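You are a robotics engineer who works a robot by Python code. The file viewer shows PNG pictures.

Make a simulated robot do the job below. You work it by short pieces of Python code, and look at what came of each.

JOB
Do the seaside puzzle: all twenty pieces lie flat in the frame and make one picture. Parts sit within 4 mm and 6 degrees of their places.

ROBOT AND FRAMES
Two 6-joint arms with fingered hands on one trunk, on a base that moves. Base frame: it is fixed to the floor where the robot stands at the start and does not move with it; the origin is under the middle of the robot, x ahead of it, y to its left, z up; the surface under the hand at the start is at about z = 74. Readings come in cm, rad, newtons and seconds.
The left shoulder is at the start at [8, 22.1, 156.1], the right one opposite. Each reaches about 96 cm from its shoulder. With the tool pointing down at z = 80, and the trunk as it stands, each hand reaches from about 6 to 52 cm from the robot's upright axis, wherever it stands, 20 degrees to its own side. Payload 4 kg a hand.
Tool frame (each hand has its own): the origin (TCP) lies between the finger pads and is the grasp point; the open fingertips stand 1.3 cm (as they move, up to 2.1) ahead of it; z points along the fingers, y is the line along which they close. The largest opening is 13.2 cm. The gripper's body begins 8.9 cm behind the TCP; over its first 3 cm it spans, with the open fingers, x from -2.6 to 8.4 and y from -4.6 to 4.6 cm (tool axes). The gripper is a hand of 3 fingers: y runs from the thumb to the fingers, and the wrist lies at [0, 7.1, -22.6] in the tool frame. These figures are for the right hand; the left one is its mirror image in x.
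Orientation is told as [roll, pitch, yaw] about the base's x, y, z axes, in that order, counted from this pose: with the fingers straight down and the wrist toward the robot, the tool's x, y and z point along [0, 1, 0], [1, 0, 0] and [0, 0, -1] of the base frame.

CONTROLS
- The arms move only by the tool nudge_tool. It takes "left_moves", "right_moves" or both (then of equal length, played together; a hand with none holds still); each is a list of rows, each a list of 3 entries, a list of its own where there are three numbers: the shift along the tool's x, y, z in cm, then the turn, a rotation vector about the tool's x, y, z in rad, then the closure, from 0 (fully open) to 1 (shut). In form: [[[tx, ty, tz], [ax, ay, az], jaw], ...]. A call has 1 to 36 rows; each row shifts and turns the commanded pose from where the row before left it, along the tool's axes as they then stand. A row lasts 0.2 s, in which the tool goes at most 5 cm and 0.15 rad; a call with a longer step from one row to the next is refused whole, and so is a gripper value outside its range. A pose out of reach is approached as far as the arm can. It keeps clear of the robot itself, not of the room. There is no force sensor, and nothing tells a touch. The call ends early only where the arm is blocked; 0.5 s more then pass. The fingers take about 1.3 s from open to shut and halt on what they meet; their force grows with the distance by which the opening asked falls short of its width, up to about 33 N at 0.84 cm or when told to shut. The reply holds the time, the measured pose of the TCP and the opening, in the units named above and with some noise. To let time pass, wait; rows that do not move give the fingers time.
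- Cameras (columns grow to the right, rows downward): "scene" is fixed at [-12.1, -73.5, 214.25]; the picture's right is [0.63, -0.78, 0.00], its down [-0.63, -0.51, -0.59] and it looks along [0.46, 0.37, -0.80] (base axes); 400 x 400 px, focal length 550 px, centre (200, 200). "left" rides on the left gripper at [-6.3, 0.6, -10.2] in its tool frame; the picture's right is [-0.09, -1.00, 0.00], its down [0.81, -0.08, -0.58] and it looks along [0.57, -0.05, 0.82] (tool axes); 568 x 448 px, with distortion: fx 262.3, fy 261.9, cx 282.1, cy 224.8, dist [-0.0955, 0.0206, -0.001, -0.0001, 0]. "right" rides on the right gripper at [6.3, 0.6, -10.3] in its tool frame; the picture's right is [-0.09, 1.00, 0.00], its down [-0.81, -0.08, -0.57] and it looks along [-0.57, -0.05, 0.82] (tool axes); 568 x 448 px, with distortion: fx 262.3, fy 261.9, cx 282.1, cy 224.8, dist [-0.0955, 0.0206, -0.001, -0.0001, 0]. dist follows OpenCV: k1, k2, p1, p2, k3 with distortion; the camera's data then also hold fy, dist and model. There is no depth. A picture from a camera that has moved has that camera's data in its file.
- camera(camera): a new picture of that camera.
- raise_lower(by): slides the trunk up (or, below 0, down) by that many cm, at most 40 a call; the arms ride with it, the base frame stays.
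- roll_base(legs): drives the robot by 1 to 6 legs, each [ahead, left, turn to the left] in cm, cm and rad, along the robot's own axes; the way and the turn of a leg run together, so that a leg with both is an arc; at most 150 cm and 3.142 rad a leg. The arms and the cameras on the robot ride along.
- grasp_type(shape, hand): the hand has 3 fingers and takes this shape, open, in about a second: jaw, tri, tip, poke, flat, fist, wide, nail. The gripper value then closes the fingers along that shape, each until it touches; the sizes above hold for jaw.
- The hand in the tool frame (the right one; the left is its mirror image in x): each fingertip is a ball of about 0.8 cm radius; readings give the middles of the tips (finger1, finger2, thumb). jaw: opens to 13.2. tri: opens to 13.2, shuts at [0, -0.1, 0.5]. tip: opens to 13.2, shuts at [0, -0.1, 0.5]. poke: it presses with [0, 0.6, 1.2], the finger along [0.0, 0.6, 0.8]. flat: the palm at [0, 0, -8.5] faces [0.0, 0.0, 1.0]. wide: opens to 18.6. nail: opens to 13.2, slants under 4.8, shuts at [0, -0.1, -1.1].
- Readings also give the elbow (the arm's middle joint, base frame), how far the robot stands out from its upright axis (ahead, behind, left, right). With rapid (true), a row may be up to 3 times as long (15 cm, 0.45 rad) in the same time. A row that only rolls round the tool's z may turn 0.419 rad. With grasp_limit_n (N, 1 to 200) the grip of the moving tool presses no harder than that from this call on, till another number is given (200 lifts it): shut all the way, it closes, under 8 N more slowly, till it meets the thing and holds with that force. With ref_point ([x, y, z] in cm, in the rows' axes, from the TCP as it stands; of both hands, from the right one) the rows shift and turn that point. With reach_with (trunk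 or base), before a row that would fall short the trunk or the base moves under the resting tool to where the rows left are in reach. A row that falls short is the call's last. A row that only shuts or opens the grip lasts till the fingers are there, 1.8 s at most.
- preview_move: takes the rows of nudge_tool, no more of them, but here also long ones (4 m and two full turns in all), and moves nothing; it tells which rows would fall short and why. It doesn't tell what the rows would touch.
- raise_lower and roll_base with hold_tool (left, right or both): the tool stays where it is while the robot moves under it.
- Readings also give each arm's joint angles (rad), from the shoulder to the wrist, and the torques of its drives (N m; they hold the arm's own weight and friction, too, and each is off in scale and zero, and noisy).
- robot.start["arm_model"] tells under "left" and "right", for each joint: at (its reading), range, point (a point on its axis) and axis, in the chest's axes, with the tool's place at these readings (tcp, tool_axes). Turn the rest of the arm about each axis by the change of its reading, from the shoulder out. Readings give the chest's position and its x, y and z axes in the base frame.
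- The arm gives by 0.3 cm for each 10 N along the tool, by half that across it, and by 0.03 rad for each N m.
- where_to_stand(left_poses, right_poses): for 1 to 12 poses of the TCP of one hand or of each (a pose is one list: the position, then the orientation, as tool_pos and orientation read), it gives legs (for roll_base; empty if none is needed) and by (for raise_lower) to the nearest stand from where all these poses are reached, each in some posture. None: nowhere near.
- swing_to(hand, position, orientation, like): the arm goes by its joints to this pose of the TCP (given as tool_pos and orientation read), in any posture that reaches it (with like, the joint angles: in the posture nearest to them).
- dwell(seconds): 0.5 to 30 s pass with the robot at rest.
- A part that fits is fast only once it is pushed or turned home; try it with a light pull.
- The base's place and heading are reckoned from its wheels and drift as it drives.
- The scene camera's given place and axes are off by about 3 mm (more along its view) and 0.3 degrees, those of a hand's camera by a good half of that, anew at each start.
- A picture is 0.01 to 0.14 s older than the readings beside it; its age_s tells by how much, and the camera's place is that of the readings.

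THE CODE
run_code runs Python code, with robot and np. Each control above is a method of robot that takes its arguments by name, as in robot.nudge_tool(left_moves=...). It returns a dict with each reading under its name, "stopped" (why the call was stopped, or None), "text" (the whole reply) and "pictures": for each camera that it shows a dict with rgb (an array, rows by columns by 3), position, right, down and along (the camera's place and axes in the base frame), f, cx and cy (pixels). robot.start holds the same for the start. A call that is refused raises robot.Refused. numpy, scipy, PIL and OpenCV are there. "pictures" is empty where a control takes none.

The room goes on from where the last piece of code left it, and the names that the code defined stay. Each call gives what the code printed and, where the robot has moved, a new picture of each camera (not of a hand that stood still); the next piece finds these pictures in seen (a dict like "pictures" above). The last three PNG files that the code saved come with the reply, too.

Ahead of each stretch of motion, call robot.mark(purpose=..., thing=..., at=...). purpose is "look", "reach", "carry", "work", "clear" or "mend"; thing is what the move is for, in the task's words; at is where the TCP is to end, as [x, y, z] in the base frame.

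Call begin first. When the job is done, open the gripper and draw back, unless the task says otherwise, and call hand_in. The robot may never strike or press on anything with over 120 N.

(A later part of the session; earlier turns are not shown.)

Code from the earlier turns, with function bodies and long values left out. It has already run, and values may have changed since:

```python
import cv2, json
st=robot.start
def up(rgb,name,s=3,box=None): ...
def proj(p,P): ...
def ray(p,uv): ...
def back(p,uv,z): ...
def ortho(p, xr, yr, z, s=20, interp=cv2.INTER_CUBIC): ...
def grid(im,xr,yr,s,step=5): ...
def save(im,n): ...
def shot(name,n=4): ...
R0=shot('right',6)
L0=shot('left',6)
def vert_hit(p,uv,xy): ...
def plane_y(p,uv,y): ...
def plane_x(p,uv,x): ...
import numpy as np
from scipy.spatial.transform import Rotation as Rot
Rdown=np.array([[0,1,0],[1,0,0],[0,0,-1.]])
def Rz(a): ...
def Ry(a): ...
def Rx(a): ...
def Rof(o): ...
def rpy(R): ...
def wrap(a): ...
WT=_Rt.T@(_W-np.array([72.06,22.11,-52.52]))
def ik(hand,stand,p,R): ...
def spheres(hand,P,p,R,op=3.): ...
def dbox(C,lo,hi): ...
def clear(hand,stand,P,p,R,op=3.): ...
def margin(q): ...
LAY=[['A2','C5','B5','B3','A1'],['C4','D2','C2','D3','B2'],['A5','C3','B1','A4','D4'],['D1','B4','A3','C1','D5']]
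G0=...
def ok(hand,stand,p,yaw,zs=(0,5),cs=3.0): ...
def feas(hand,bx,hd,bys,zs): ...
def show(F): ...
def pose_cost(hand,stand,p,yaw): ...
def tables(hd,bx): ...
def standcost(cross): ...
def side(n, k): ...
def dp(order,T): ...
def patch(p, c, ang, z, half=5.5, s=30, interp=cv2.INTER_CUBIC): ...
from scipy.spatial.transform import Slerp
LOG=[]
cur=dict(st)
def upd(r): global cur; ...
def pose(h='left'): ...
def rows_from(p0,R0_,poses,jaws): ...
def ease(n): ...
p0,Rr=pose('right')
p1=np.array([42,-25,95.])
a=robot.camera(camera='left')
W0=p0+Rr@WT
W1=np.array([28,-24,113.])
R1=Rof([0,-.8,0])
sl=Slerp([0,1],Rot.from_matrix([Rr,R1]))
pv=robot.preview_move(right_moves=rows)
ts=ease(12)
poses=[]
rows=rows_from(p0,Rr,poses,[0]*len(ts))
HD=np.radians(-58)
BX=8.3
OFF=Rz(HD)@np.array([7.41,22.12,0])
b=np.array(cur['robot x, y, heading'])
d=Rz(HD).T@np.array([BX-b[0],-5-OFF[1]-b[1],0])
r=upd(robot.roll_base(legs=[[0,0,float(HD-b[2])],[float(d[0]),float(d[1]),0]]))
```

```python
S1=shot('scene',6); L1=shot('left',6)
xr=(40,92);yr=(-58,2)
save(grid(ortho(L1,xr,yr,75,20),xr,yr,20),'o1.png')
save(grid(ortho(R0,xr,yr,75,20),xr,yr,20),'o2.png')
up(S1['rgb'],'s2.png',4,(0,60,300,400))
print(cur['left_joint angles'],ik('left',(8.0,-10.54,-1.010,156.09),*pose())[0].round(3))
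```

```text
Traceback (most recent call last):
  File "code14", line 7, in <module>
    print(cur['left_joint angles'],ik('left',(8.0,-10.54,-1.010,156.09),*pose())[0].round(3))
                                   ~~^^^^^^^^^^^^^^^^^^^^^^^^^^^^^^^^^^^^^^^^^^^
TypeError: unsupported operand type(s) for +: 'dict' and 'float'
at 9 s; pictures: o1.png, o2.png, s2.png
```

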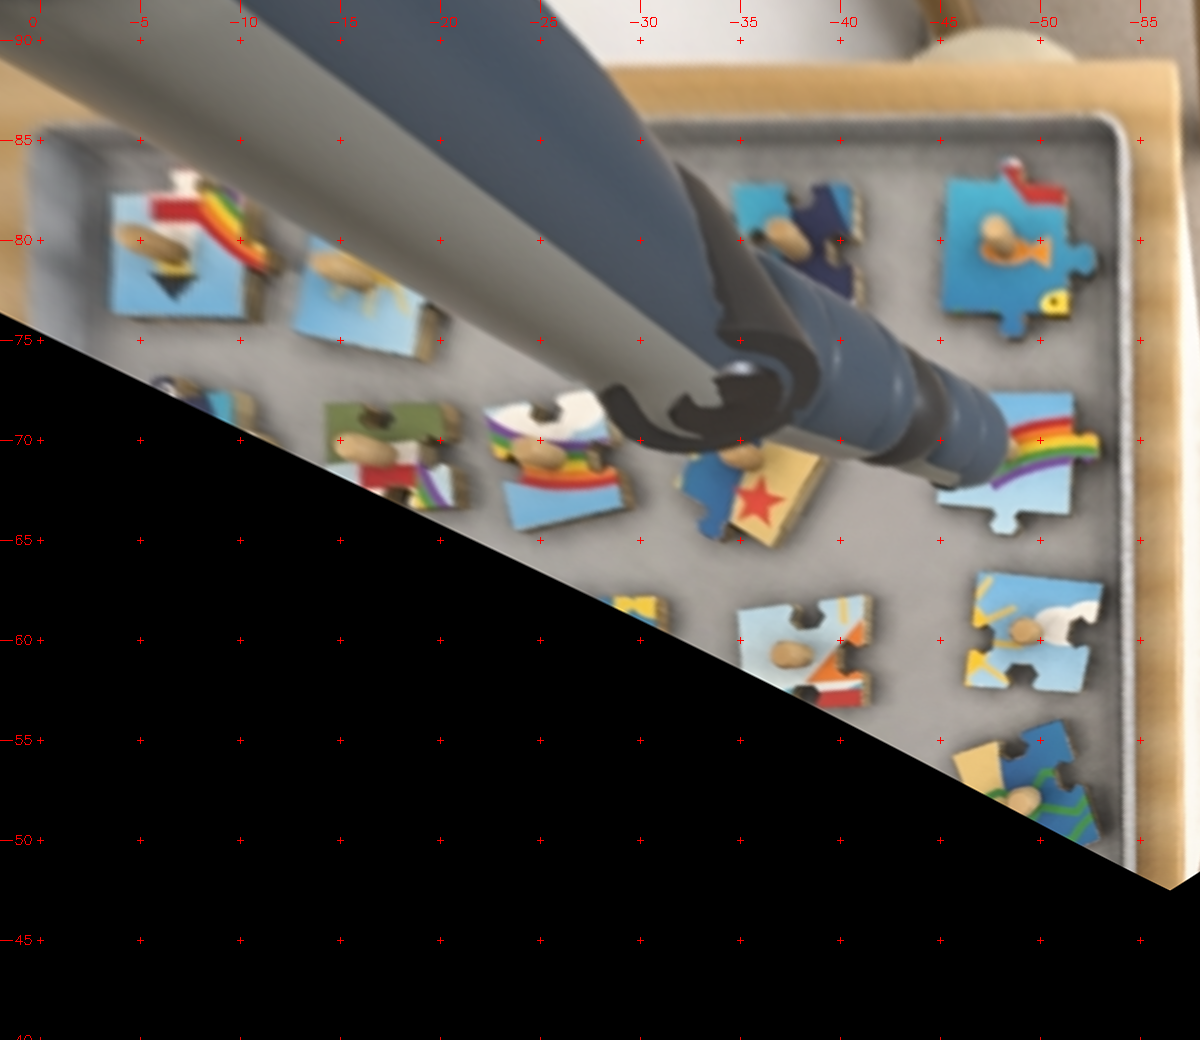

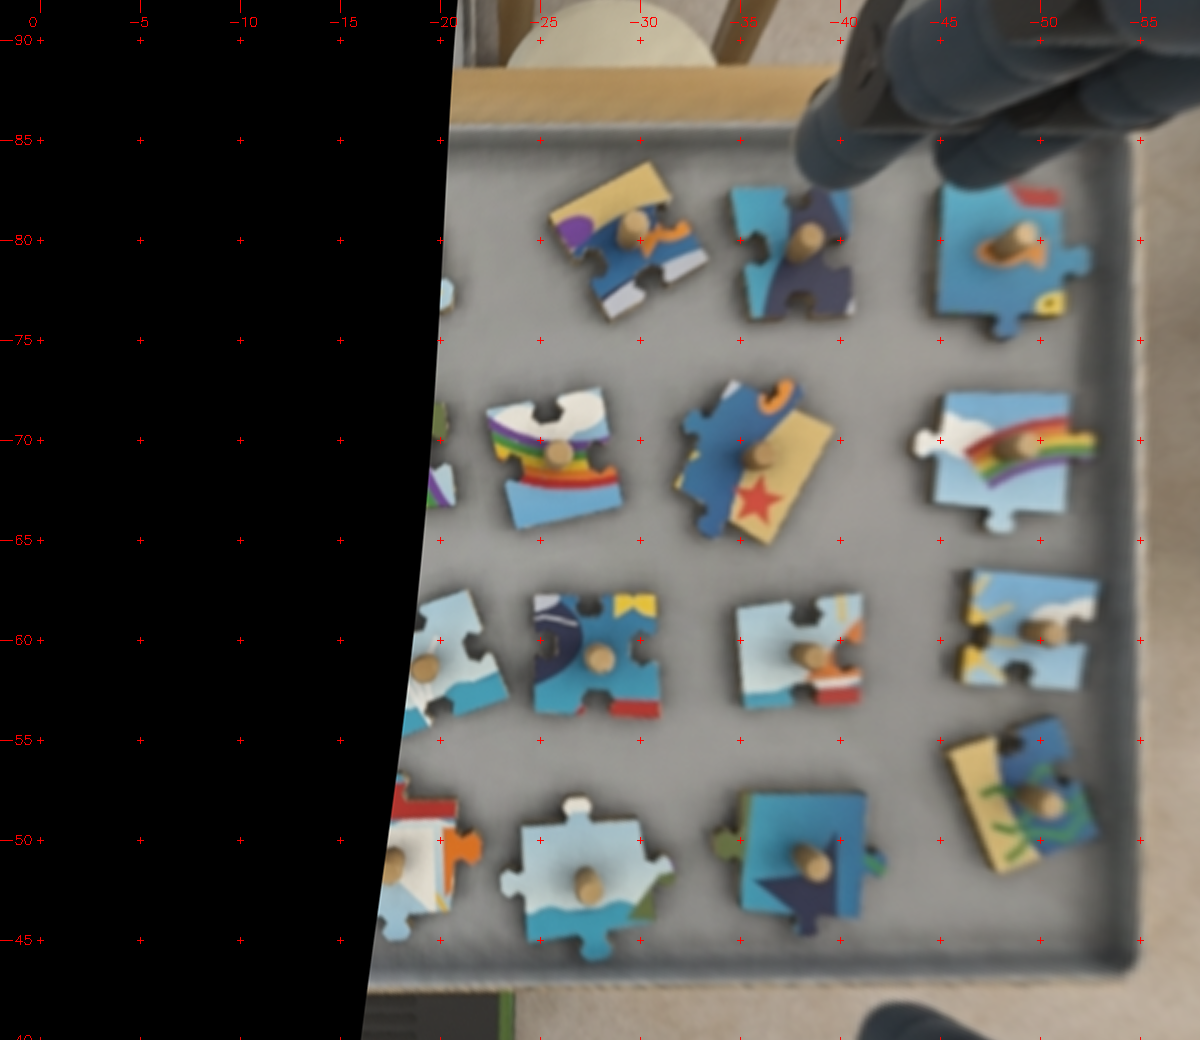

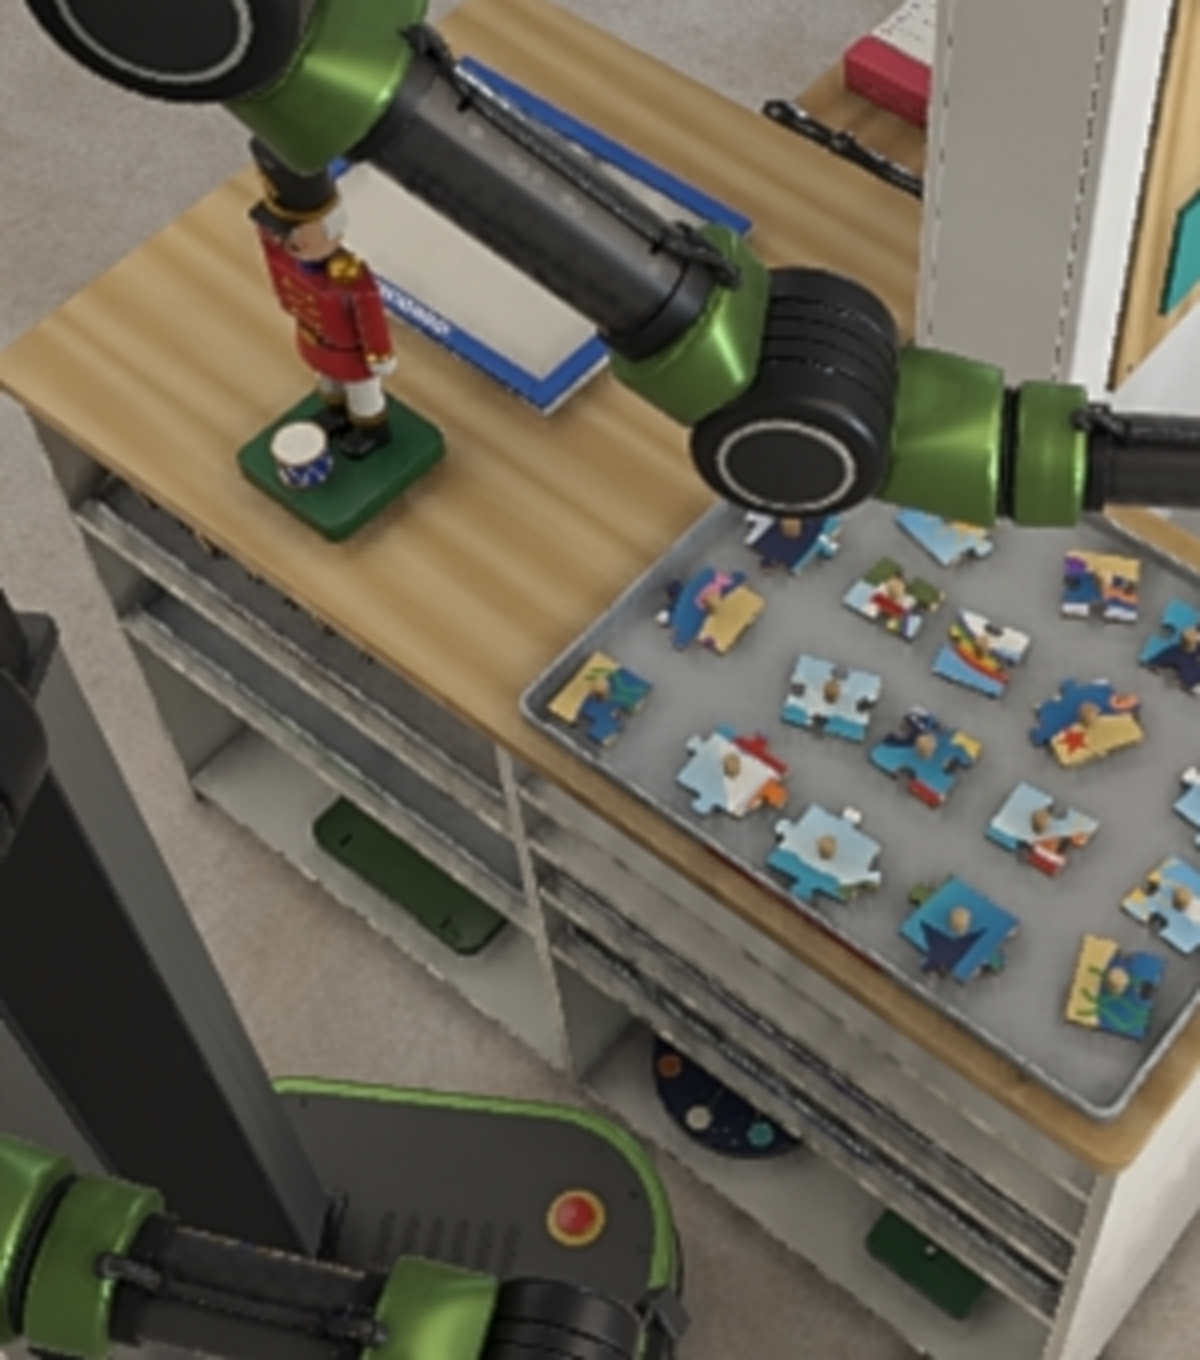

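```python
import importlib,sys
sys.path.insert(0,'.')
import kin as K
LP1=L1; LP0=L0
ik,clear,margin,WT=K.ik,K.clear,K.margin,K.WT
print('soldier feet',back(S1,[[(335+366)/8,60+(418+438)/8]],77),'base corners',back(S1,np.array([[240,460],[338,525],[445,440]])/4+[0,60],75.8).round(1).tolist())
DR=np.zeros(3)   # world = Rz(DR[2]) odom + DR[:2]
def o2w(p): return Rz(DR[2])@np.asarray(p,float)+np.array([DR[0],DR[1],0])
def w2o(p): return Rz(-DR[2])@(np.asarray(p,float)-np.array([DR[0],DR[1],0]))
def stand_now():
    c=cur['chest position'];ax=cur['chest axes'][0]; return np.array([c[0],c[1],np.arctan2(ax[1],ax[0]),c[2]])
def stand_w(s):
    p=o2w([s[0],s[1],0]); return (p[0],p[1],s[2]+DR[2],s[3])
def check(poses,stand=None,op=6.,verbose=True):
    s=stand_w(stand_now() if stand is None else stand); Q=[];C=[];D=[]
    for p,R in poses:
        pw,Rw=o2w(p),Rz(DR[2])@R; r=ik('left',s,pw,Rw)
        if r is None:
            if verbose: print('no ik at',p.round(1))
            return None
        Q.append(r[0]);D.append(r[1]['D']);C.append(clear('left',s,r[1],pw,Rw,op))
    Q=np.array(Q);C=np.array(C)
    out=dict(Q=Q,D=max(D),mg=np.min([margin(q) for q in Q],0),cl=C.min(0),dq=np.abs(np.diff(Q,axis=0)).max() if len(Q)>1 else 0,q6=Q[:,4].max())
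    if verbose: print('n',len(poses),'D %.1f'%out['D'],'margins',out['mg'].round(2),'clear',out['cl'].round(1),'dq %.2f q6max %.2f'%(out['dq'],out['q6']),'q end',Q[-1].round(2))
    return out
from scipy.ndimage import gaussian_filter1d, maximum_filter1d
def smoothstep(t): t=np.clip(t,0,1); return t*t*(3-2*t)
def curve(pts,rad=6.,N=400):
    pts=[np.asarray(p,float) for p in pts]; out=[pts[0]]
    for i in range(1,len(pts)-1):
        a,b,c=pts[i-1:i+2]; la,lc=np.linalg.norm(b-a),np.linalg.norm(c-b)
        if la<1e-6 or lc<1e-6: continue
        u=b+(a-b)/la*min(rad,la*(.7 if i==1 else .5)); v=b+(c-b)/lc*min(rad,lc*(.7 if i==len(pts)-2 else .5))
        for t in np.linspace(0,1,15): out.append((1-t)**2*u+2*t*(1-t)*b+t*t*v)
    out.append(pts[-1]); out=np.array(out)
    s=np.r_[0,np.cumsum(np.linalg.norm(np.diff(out,axis=0),axis=1)+1e-9)]
    t=np.linspace(0,s[-1],N); return np.stack([np.interp(t,s,out[:,k]) for k in range(3)],1),t
def make_path(p0,R0_,via,yaw1,hold0=0.,hold1=0.,stand=None,rad=8.,tilt1=None,vmax=4.6,v0=1.2,v1=1.0,q6lim=-1.88,turn=None):
    """path from (p0,R0_) through via; ends with yaw1 and the tool straight down (or tilted by rotvec tilt1)"""
    stand=stand_now() if stand is None else stand
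    P,s=curve([p0]+list(via),rad); N=len(P); Ltot=s[-1]
    rv=Rot.from_matrix(R0_@Rdown.T); z=rv.apply([0,0,1]); ax=np.cross([0,0,1],z); an=np.arcsin(min(1,np.linalg.norm(ax)))
    T0=ax/(np.linalg.norm(ax)+1e-12)*an; y0=(Rot.from_rotvec(-T0)*rv).as_rotvec()[2]
    T1=np.zeros(3) if tilt1 is None else np.asarray(tilt1)
    u=np.clip((s-hold0)/max(Ltot-hold0-hold1,1e-6),0,1); u=gaussian_filter1d(u,6,mode='nearest'); u=(u-u[0])/(u[-1]-u[0])
    best=None; d0=wrap(yaw1-y0)
    for dy in ([d0,d0-np.sign(d0)*2*np.pi] if turn is None else [turn]):
        base=[Rot.from_rotvec(T0*(1-t)+T1*t).as_matrix()@Rof([0,0,y0+dy*t]) for t in u]
        S=Rz(stand[2])@np.array([7.41,22.12,0])+np.array([stand[0],stand[1],0])
        need=np.zeros(N);axs=[]
        for k in range(N):
            d=P[k]-S;d[2]=0;d/=np.linalg.norm(d); a=np.cross(d,[0,0,1.]); axs.append(a)
            if k%5: need[k]=need[k-1]; continue
            while need[k]<.9:
                r=ik('left',stand,P[k],Rot.from_rotvec(a*need[k]).as_matrix()@base[k])
                if r is not None and r[0][4]>q6lim and r[1]['D']<71.2: break
                need[k]+=.02
        if need.max()>0:
            need=gaussian_filter1d(maximum_filter1d(need,61),16,mode='nearest')
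            need*=smoothstep(np.arange(N)/30.)*smoothstep(np.arange(N)[::-1]/30.)
        Rs=[Rot.from_rotvec(axs[k]*need[k]).as_matrix()@base[k] for k in range(N)]
        dr=(Rot.from_matrix(Rs[:-1]).inv()*Rot.from_matrix(Rs[1:])).magnitude()
        sm=(s[1:]+s[:-1])/2; v=np.minimum(vmax,np.minimum(v0+.55*sm,v1+.55*(Ltot-sm)))
        dt=np.maximum(np.diff(s)/v,dr/.142); tt=np.r_[0,np.cumsum(dt)]; n=int(np.ceil(tt[-1]))
        idx=np.interp(np.arange(1,n+1)/n*tt[-1],tt,np.arange(N)); sl=Slerp(np.arange(N),Rot.from_matrix(Rs))
        poses=[(np.array([np.interp(i,np.arange(N),P[:,k]) for k in range(3)]),sl(min(i,N-1)).as_matrix()) for i in idx]
        c=check([(p0,R0_)]+poses,stand,verbose=False)
        if c is not None and c['dq']<1.0 and c['mg'].min()>-.01:
            if best is None or len(poses)<len(best): best=poses; make_path.tilt=need.max()
    return best
s=stand_now(); s2=s.copy(); s2[3]=145
p0,Rc=pose(); p0=p0+[0,0,145-s[3]]
ps=make_path(p0,Rc,[[52.0,-49.2,81.5]],np.radians(-143),stand=s2,hold1=2)
check(ps,s2); print(make_path.tilt,np.round([np.r_[p,rpy(R)] for p,R in ps],2))
```

```text
soldier feet [[54.14693269 26.91470112 77.        ]] base corners [[46.7, 32.3, 75.8], [47.1, 21.3, 75.8], [58.7, 20.9, 75.8]]
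n 13 D 67.5 margins [1.62 1.51 0.9  2.2  0.14 1.75] clear [37.9 40.  21.1  3.1] dq 0.11 q6max -1.69 q end [-0.25  0.37  1.09 -0.66 -1.7  -1.24]
0.0 [[ 6.437e+01 -5.944e+01  9.127e+01  5.000e-02 -4.600e-01 -1.130e+00]
 [ 6.333e+01 -5.858e+01  9.045e+01  1.000e-01 -4.100e-01 -1.270e+00]
 [ 6.229e+01 -5.772e+01  8.963e+01  1.400e-01 -3.500e-01 -1.400e+00]
 [ 6.126e+01 -5.687e+01  8.881e+01  1.600e-01 -2.900e-01 -1.530e+00]
 [ 6.022e+01 -5.601e+01  8.799e+01  1.700e-01 -2.300e-01 -1.660e+00]
 [ 5.918e+01 -5.515e+01  8.717e+01  1.700e-01 -1.800e-01 -1.780e+00]
 [ 5.815e+01 -5.429e+01  8.635e+01  1.600e-01 -1.300e-01 -1.900e+00]
 [ 5.711e+01 -5.343e+01  8.553e+01  1.300e-01 -8.000e-02 -2.030e+00]
 [ 5.607e+01 -5.257e+01  8.471e+01  1.000e-01 -5.000e-02 -2.160e+00]
 [ 5.503e+01 -5.171e+01  8.390e+01  7.000e-02 -2.000e-02 -2.280e+00]
 [ 5.400e+01 -5.085e+01  8.308e+01  3.000e-02 -0.000e+00 -2.410e+00]
 [ 5.283e+01 -4.989e+01  8.216e+01  0.000e+00 -0.000e+00 -2.500e+00]
 [ 5.200e+01 -4.920e+01  8.150e+01  0.000e+00  0.000e+00 -2.500e+00]]
at 9 s; pictures: none, as the robot has not moved
```

```python
K.SOL[:]=[53.7,26.6]; SOL=K.SOL
JAW=[0.]
def run(poses,jaw=None,limit=None,start=None,prev=True,jspan=(0,.8)):
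    p0,R0_=pose() if start is None else start
    n=len(poses); j1=JAW[0] if jaw is None else jaw
    js=JAW[0]+(j1-JAW[0])*np.clip((np.arange(1,n+1)/n-jspan[0])/(jspan[1]-jspan[0]),0,1)
    rows=rows_from(p0,R0_,poses,js)
    for k in range(0,n,36):
        part=rows[k:k+36]
        if prev:
            pv=robot.preview_move(left_moves=part)['text']
            assert 'every row is in reach' in pv, pv
        kw={} if limit is None else dict(grasp_limit_n=limit)
        r=upd(robot.nudge_tool(left_moves=part,**kw))
        JAW[0]=part[-1][2]
        if r['stopped']: break
    p,R=pose(); e=p-poses[-1][0]; er=Rot.from_matrix(R@poses[-1][1].T).as_rotvec()
    print('t',cur['t'],'at',p,'err',e.round(2),er.round(3),'open',cur['left_opening'],'chest z',cur['chest position'][2])
    return r
robot.mark(purpose='reach',thing='bottom right corner piece',at=[52,-49.2,76.6])
r=upd(robot.raise_lower(by=-11.0)); print(cur['left_tool_pos'],cur['chest position'])
ps=make_path(*pose(),[[52.0,-49.2,81.5]],np.radians(-143),hold1=2); check(ps)
r=run(ps,0.55); print(r['text'])
```

```text
[65.39, -60.38, 92.03] [8.12, -10.64, 145.08]
n 13 D 67.5 margins [1.62 1.51 0.89 2.2  0.14 1.75] clear [38.4 39.9 21.1  3. ] dq 0.11 q6max -1.69 q end [-0.25  0.37  1.09 -0.66 -1.7  -1.24]
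t 14.6 at [ 52.04 -48.93  81.32] err [ 0.04  0.27 -0.18] [0.    0.003 0.003] open 5.88 chest z 145.08
t: 14.6
left_tool_pos: [52.04, -48.93, 81.32]
left_orientation: [-0.002, -0.002, -2.493]
left_opening: 5.88
left_shape: jaw
left_fingertips: [[-1.2, 3.65, 0.48], [1.15, 3.75, 0.43], [0.0, -3.78, 0.45]]
left_joint angles: [-0.248, 0.351, 0.0, 1.122, -0.658, -1.705, -1.248]
left_joint torques: [0.75, 12.78, -0.2, 7.83, -0.69, -0.29, 0.08]
left_elbow: [35.81, -20.87, 111.15]
right_tool_pos: [8.43, -56.14, 81.35]
right_orientation: [0.007, -0.799, -1.016]
right_opening: 13.17
right_shape: jaw
right_fingertips: [[1.19, 7.41, 0.52], [-1.14, 7.34, 0.53], [0.07, -7.49, 0.38]]
right_joint angles: [0.099, -0.476, 0.0, 1.929, 0.014, -1.351, -0.101]
right_joint torques: [0.04, -2.61, -0.57, 6.89, 0.11, 0.7, 0.3]
right_elbow: [-12.55, -16.42, 110.01]
left joints allow a turn about the tool's z of: [1.571, -0.873]
trunk travel left (down, up): [-70.3, 13.7]
robot x, y, heading: [7.9, -10.54, -1.008]
stands out: [61.7, 29.0, 30.8, 30.0]
chest position: [8.07, -10.63, 145.08]
chest axes: [[0.5319, -0.8468, -0.0016], [0.8468, 0.5319, 0.0003], [0.0006, -0.0015, 1.0]]
at 15 s; pictures: scene, right, left
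```

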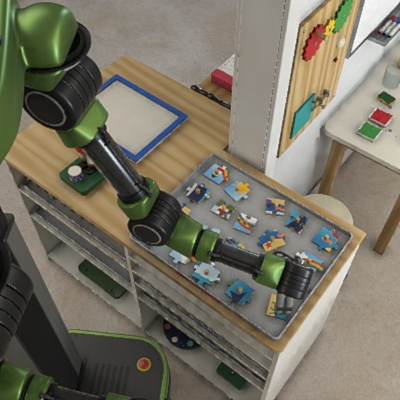

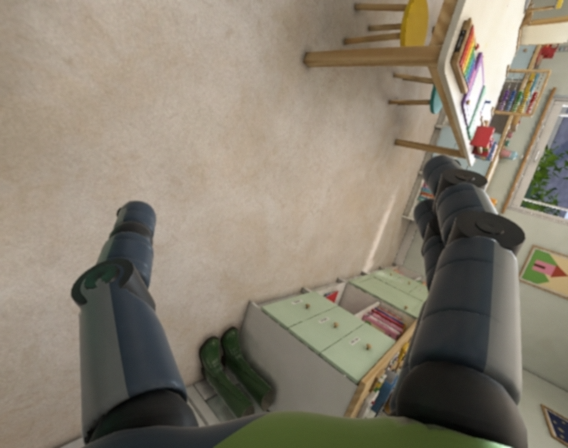

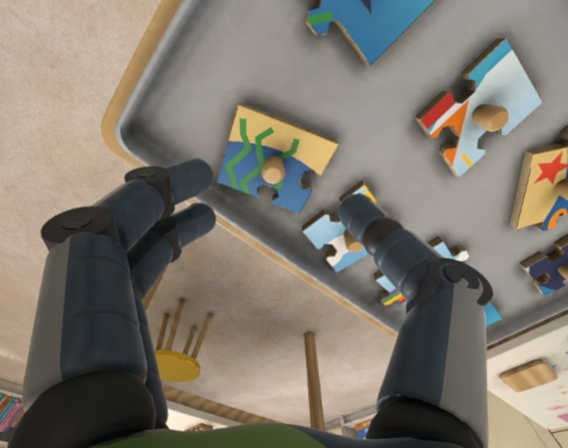

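```python
def shotL(n=6):
    p=shot('left',n); p['tcp'],p['Rt']=pose(); p['t']=cur['t']; p['open']=cur['left_opening']; p['DR']=DR.copy(); del p['all']; return p
PH={}
PH['D5']=shotL(8); p=PH['D5']
print('cam in tool',p['Rt'].T@(p['position']-p['tcp']),(p['Rt'].T@np.stack([p['right'],p['down'],p['along']],1)).T.round(4))
up(p['rgb'],'l.png',7,(190,80,370,230))
up(p['rgb'],'l2.png',6,(390,20,568,240))
save(patch(p,(52,-49.2),np.radians(-68),75,5,100),'o1.png')
```

```text
cam in tool [ -6.23628416   0.75484005 -10.22605869] [[-9.160e-02 -9.958e-01 -4.000e-04]
 [ 8.144e-01 -7.470e-02 -5.755e-01]
 [ 5.730e-01 -5.300e-02  8.178e-01]]
at 15 s; pictures: l.png, l2.png, o1.png
```

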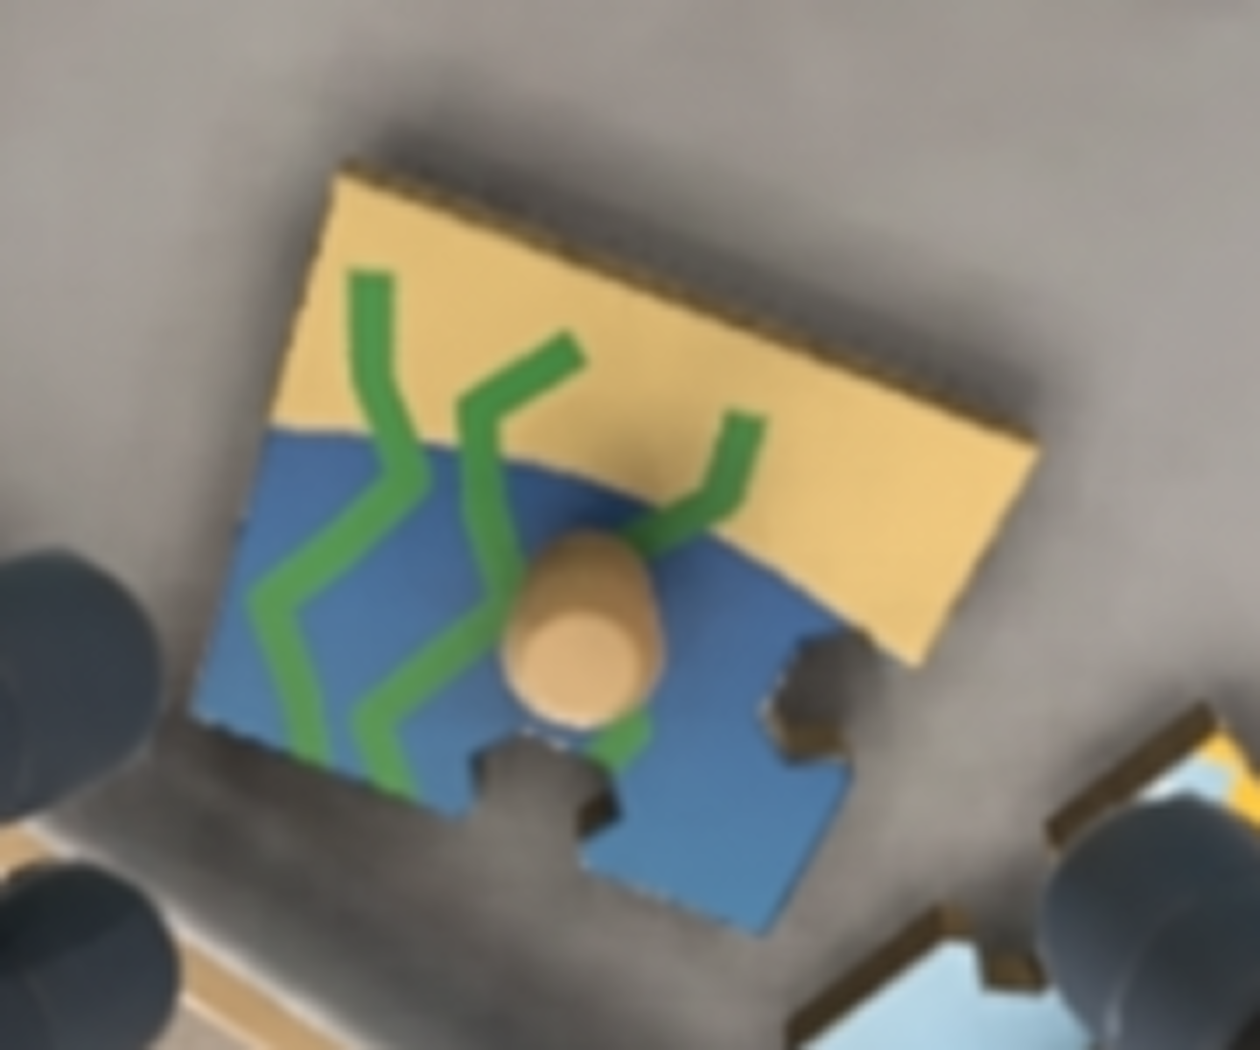

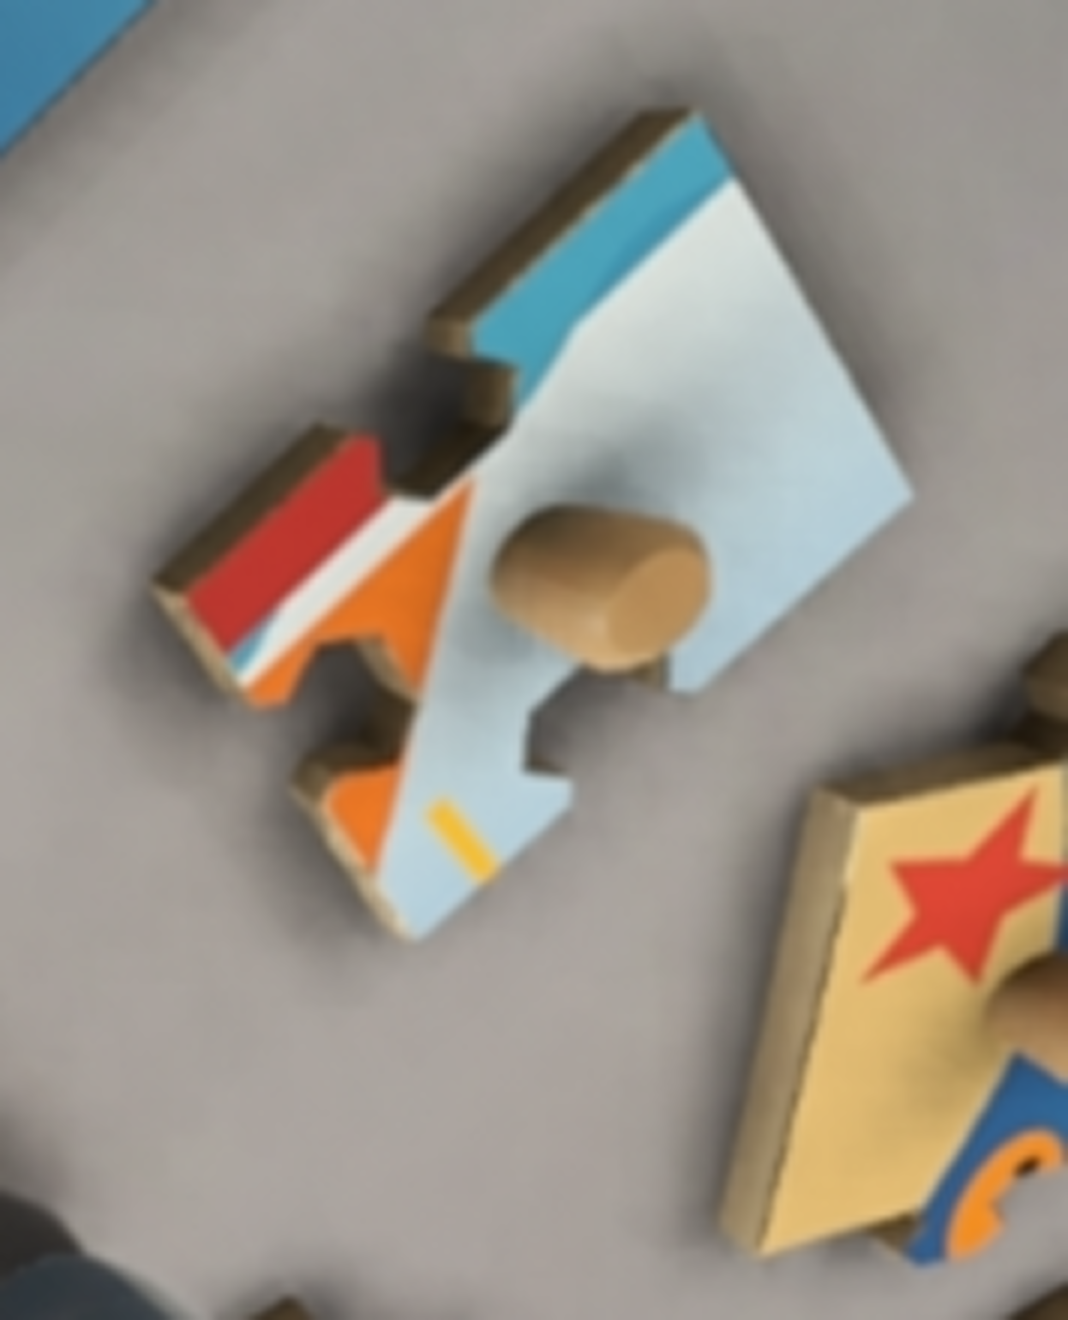

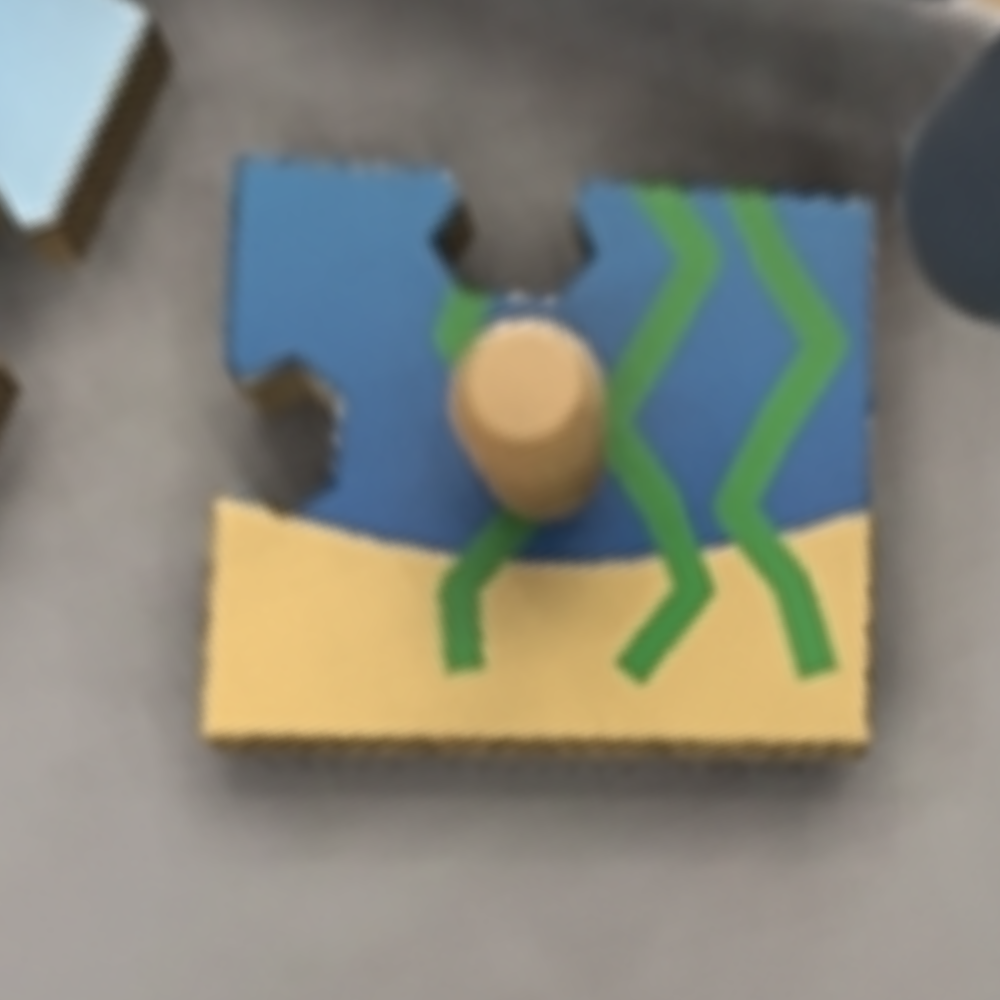

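```python
def tile(ims,nc):
    while len(ims)%nc: ims=ims+[np.zeros_like(ims[0])]
    return np.vstack([np.hstack(ims[i:i+nc]) for i in range(0,len(ims),nc)])
p=PH['D5']
save(patch(p,(59.4,-38),np.radians(4),75,4.5,120),'o1.png')
save(tile([patch(R0,(48,-27.3),np.radians(3),75,5,70),patch(LP1,(79.6,-48.2),0,75,5,70),patch(LP1,(60.4,-49.3),np.radians(-4),75,5,70),patch(p,(49.3,-38),np.radians(90),75,5,70)],2),'o2.png')
```

```text
at 15 s; pictures: o1.png, o2.png
```

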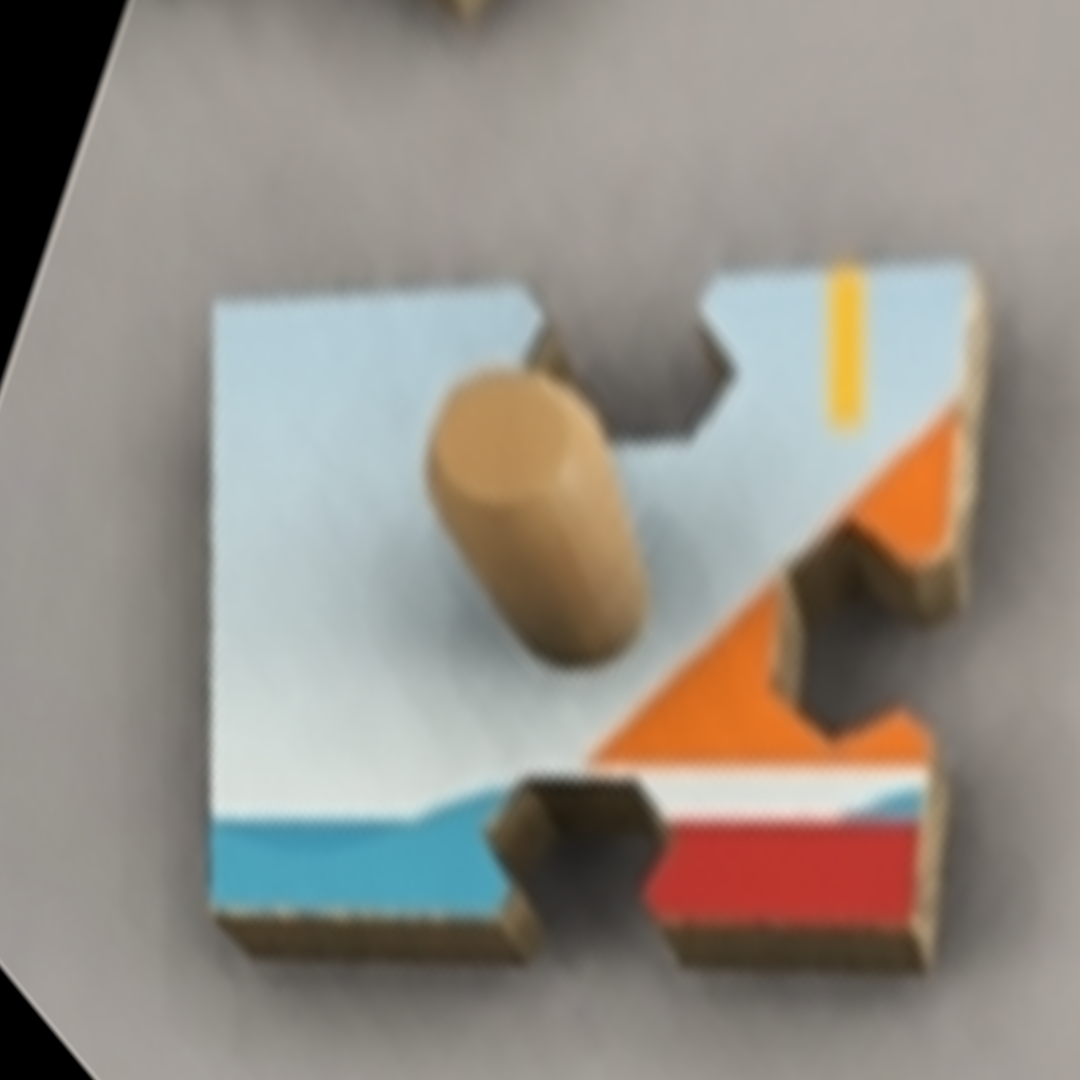

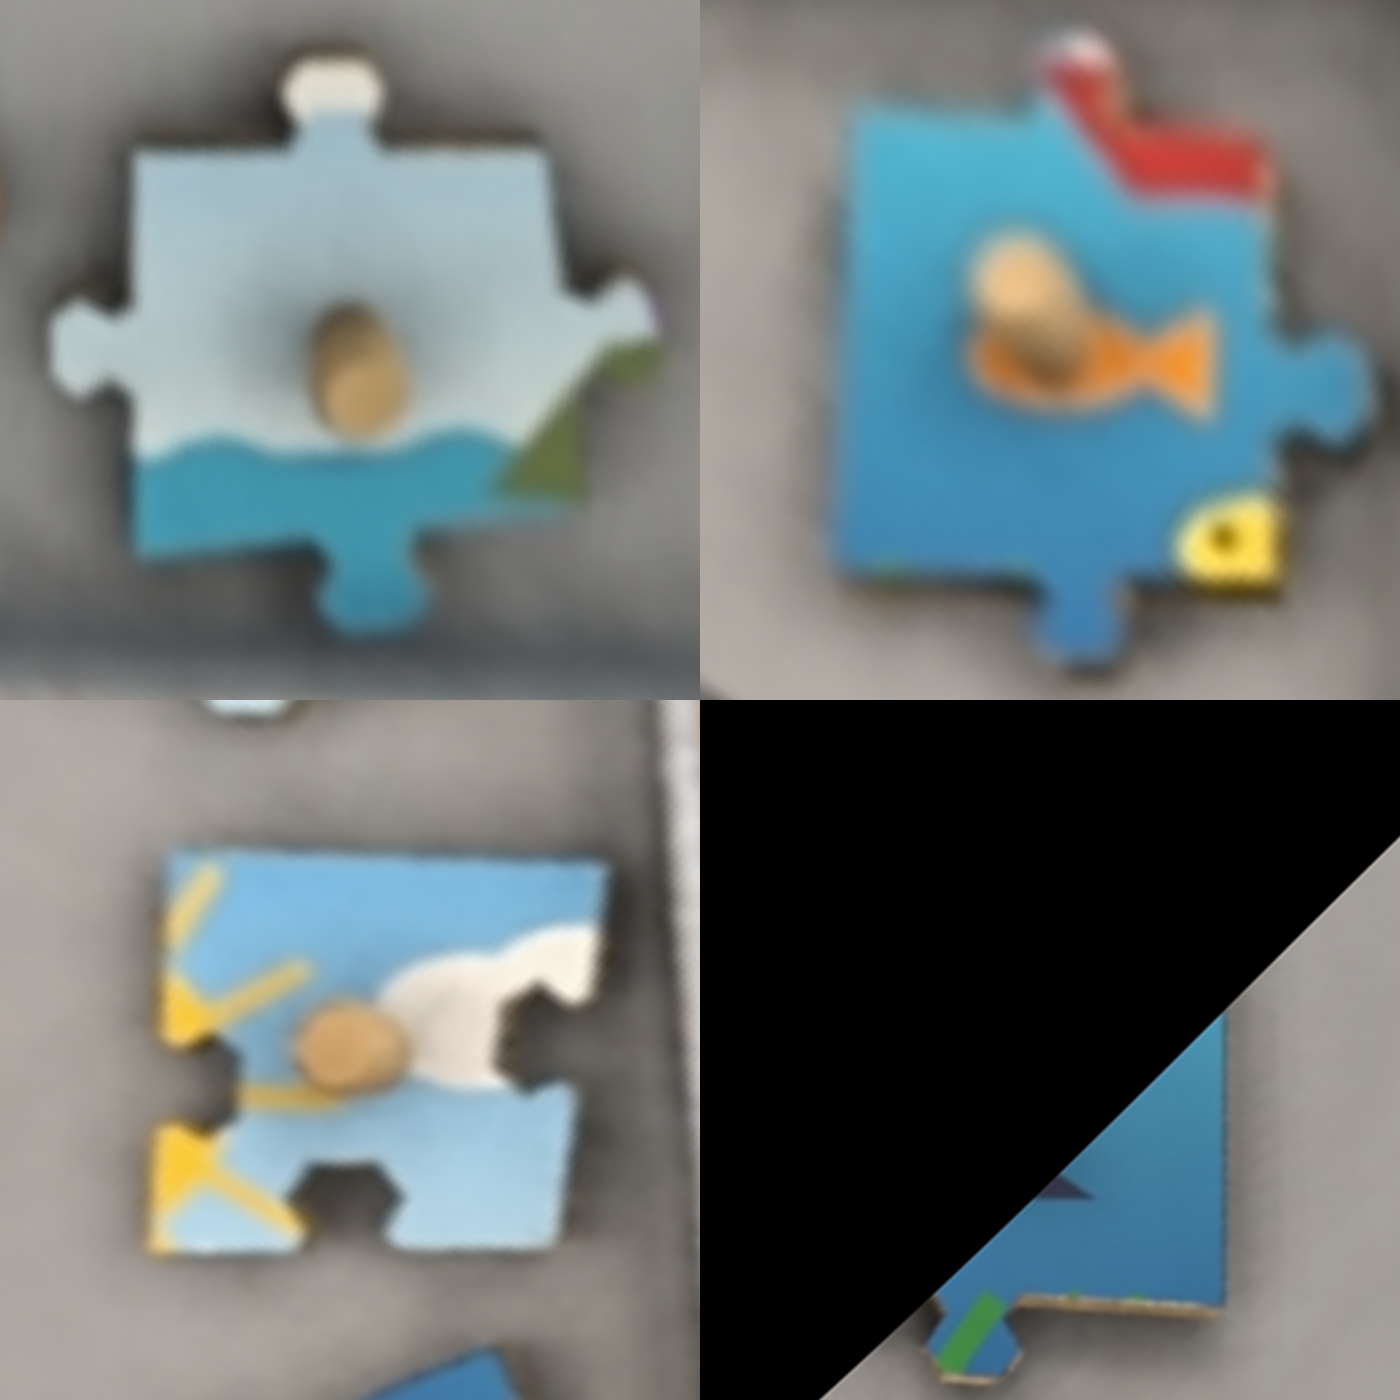

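```python
S2=shot('scene',8)
def pmask(polys,d=3):
    m=np.zeros((448,568),np.uint8)
    for q in polys: cv2.fillPoly(m,[np.array(q,np.int32)],1)
    return cv2.dilate(m,np.ones((2*d+1,2*d+1),np.uint8))>0
palm=[(0,420),(568,420),(568,448),(0,448)]
M_HOVER=pmask([[(0,448),(28,330),(40,235),(45,218),(85,203),(122,180),(125,168),(160,165),(195,157),(213,165),(214,185),(200,200),(216,208),(215,228),(185,245),(165,275),(158,310),(165,360),(185,410),(190,448)],
 [(338,200),(348,192),(368,194),(392,215),(420,238),(470,262),(492,285),(490,320),(490,448),(372,448),(378,400),(400,330),(405,290),(385,275),(362,243),(340,222)],palm])
M_OPEN=pmask([[(15,448),(20,260),(22,225),(60,195),(65,175),(100,153),(125,153),(135,170),(130,195),(144,205),(140,235),(135,290),(165,410),(165,448)],
 [(408,212),(420,200),(445,203),(470,260),(498,290),(492,448),(372,448),(410,300),(412,250)],palm])
R0['mask']=M_OPEN[:,::-1].copy(); LP1['mask']=M_OPEN; LP0['mask']=M_OPEN; PH['D5']['mask']=M_HOVER
SRC={n:R0 for n in G0 if int(n[1])>=3}
SRC.update(A1=S2,A2=S2,B1=S2,B2=S1,C1=S1,C2=S1,D1=S1,D2=S1,A5=LP1)
def seg(im,bg=None):
    f=cv2.GaussianBlur(im,(0,0),1).astype(float)
    if bg is None:
        rim=np.vstack([f[:8].reshape(-1,3),f[-8:].reshape(-1,3),f[:,:8].reshape(-1,3),f[:,-8:].reshape(-1,3)]); bg=np.median(rim,0)
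    g=f/bg; L=g.mean(2); ch=g-L[...,None]; c=np.linalg.norm(ch,axis=2)
    brown=(g[...,0]>g[...,1])&(g[...,1]>g[...,2])&(g[...,0]<1.12)&((g[...,0]-g[...,1])<1.6*(g[...,1]-g[...,2]))&((g[...,0]-g[...,1])>.25*(g[...,1]-g[...,2]))
    m=((c>.06+.1*np.minimum(L,1))&~brown)|(L>1.13)
    n=m.shape[0]; m=m.astype(np.uint8); cv2.circle(m,(n//2,n//2),int(n*.12),1,-1)
    m=cv2.morphologyEx(m,cv2.MORPH_CLOSE,np.ones((5,5),np.uint8))
    k,lab=cv2.connectedComponents(m); m=(lab==lab[n//2,n//2]).astype(np.uint8)
    cs,_=cv2.findContours(m,cv2.RETR_EXTERNAL,cv2.CHAIN_APPROX_NONE); m[:]=0; cv2.drawContours(m,cs,-1,1,-1)
    return m,cs
SEG={};ims=[]
for r in LAY:
    for n in r:
        g=G0[n]; im=patch(SRC[n],g[:2],-np.radians(g[2]),75,5.2,28); m,cs=seg(im); SEG[n]=m
        im=im.copy(); cv2.drawContours(im,cs,-1,(255,0,255),1); cv2.putText(im,n,(4,18),0,.6,(255,0,0),2); ims.append(im)
save(tile(ims,5),'o1.png')
```

```text
at 15 s; pictures: o1.png
```

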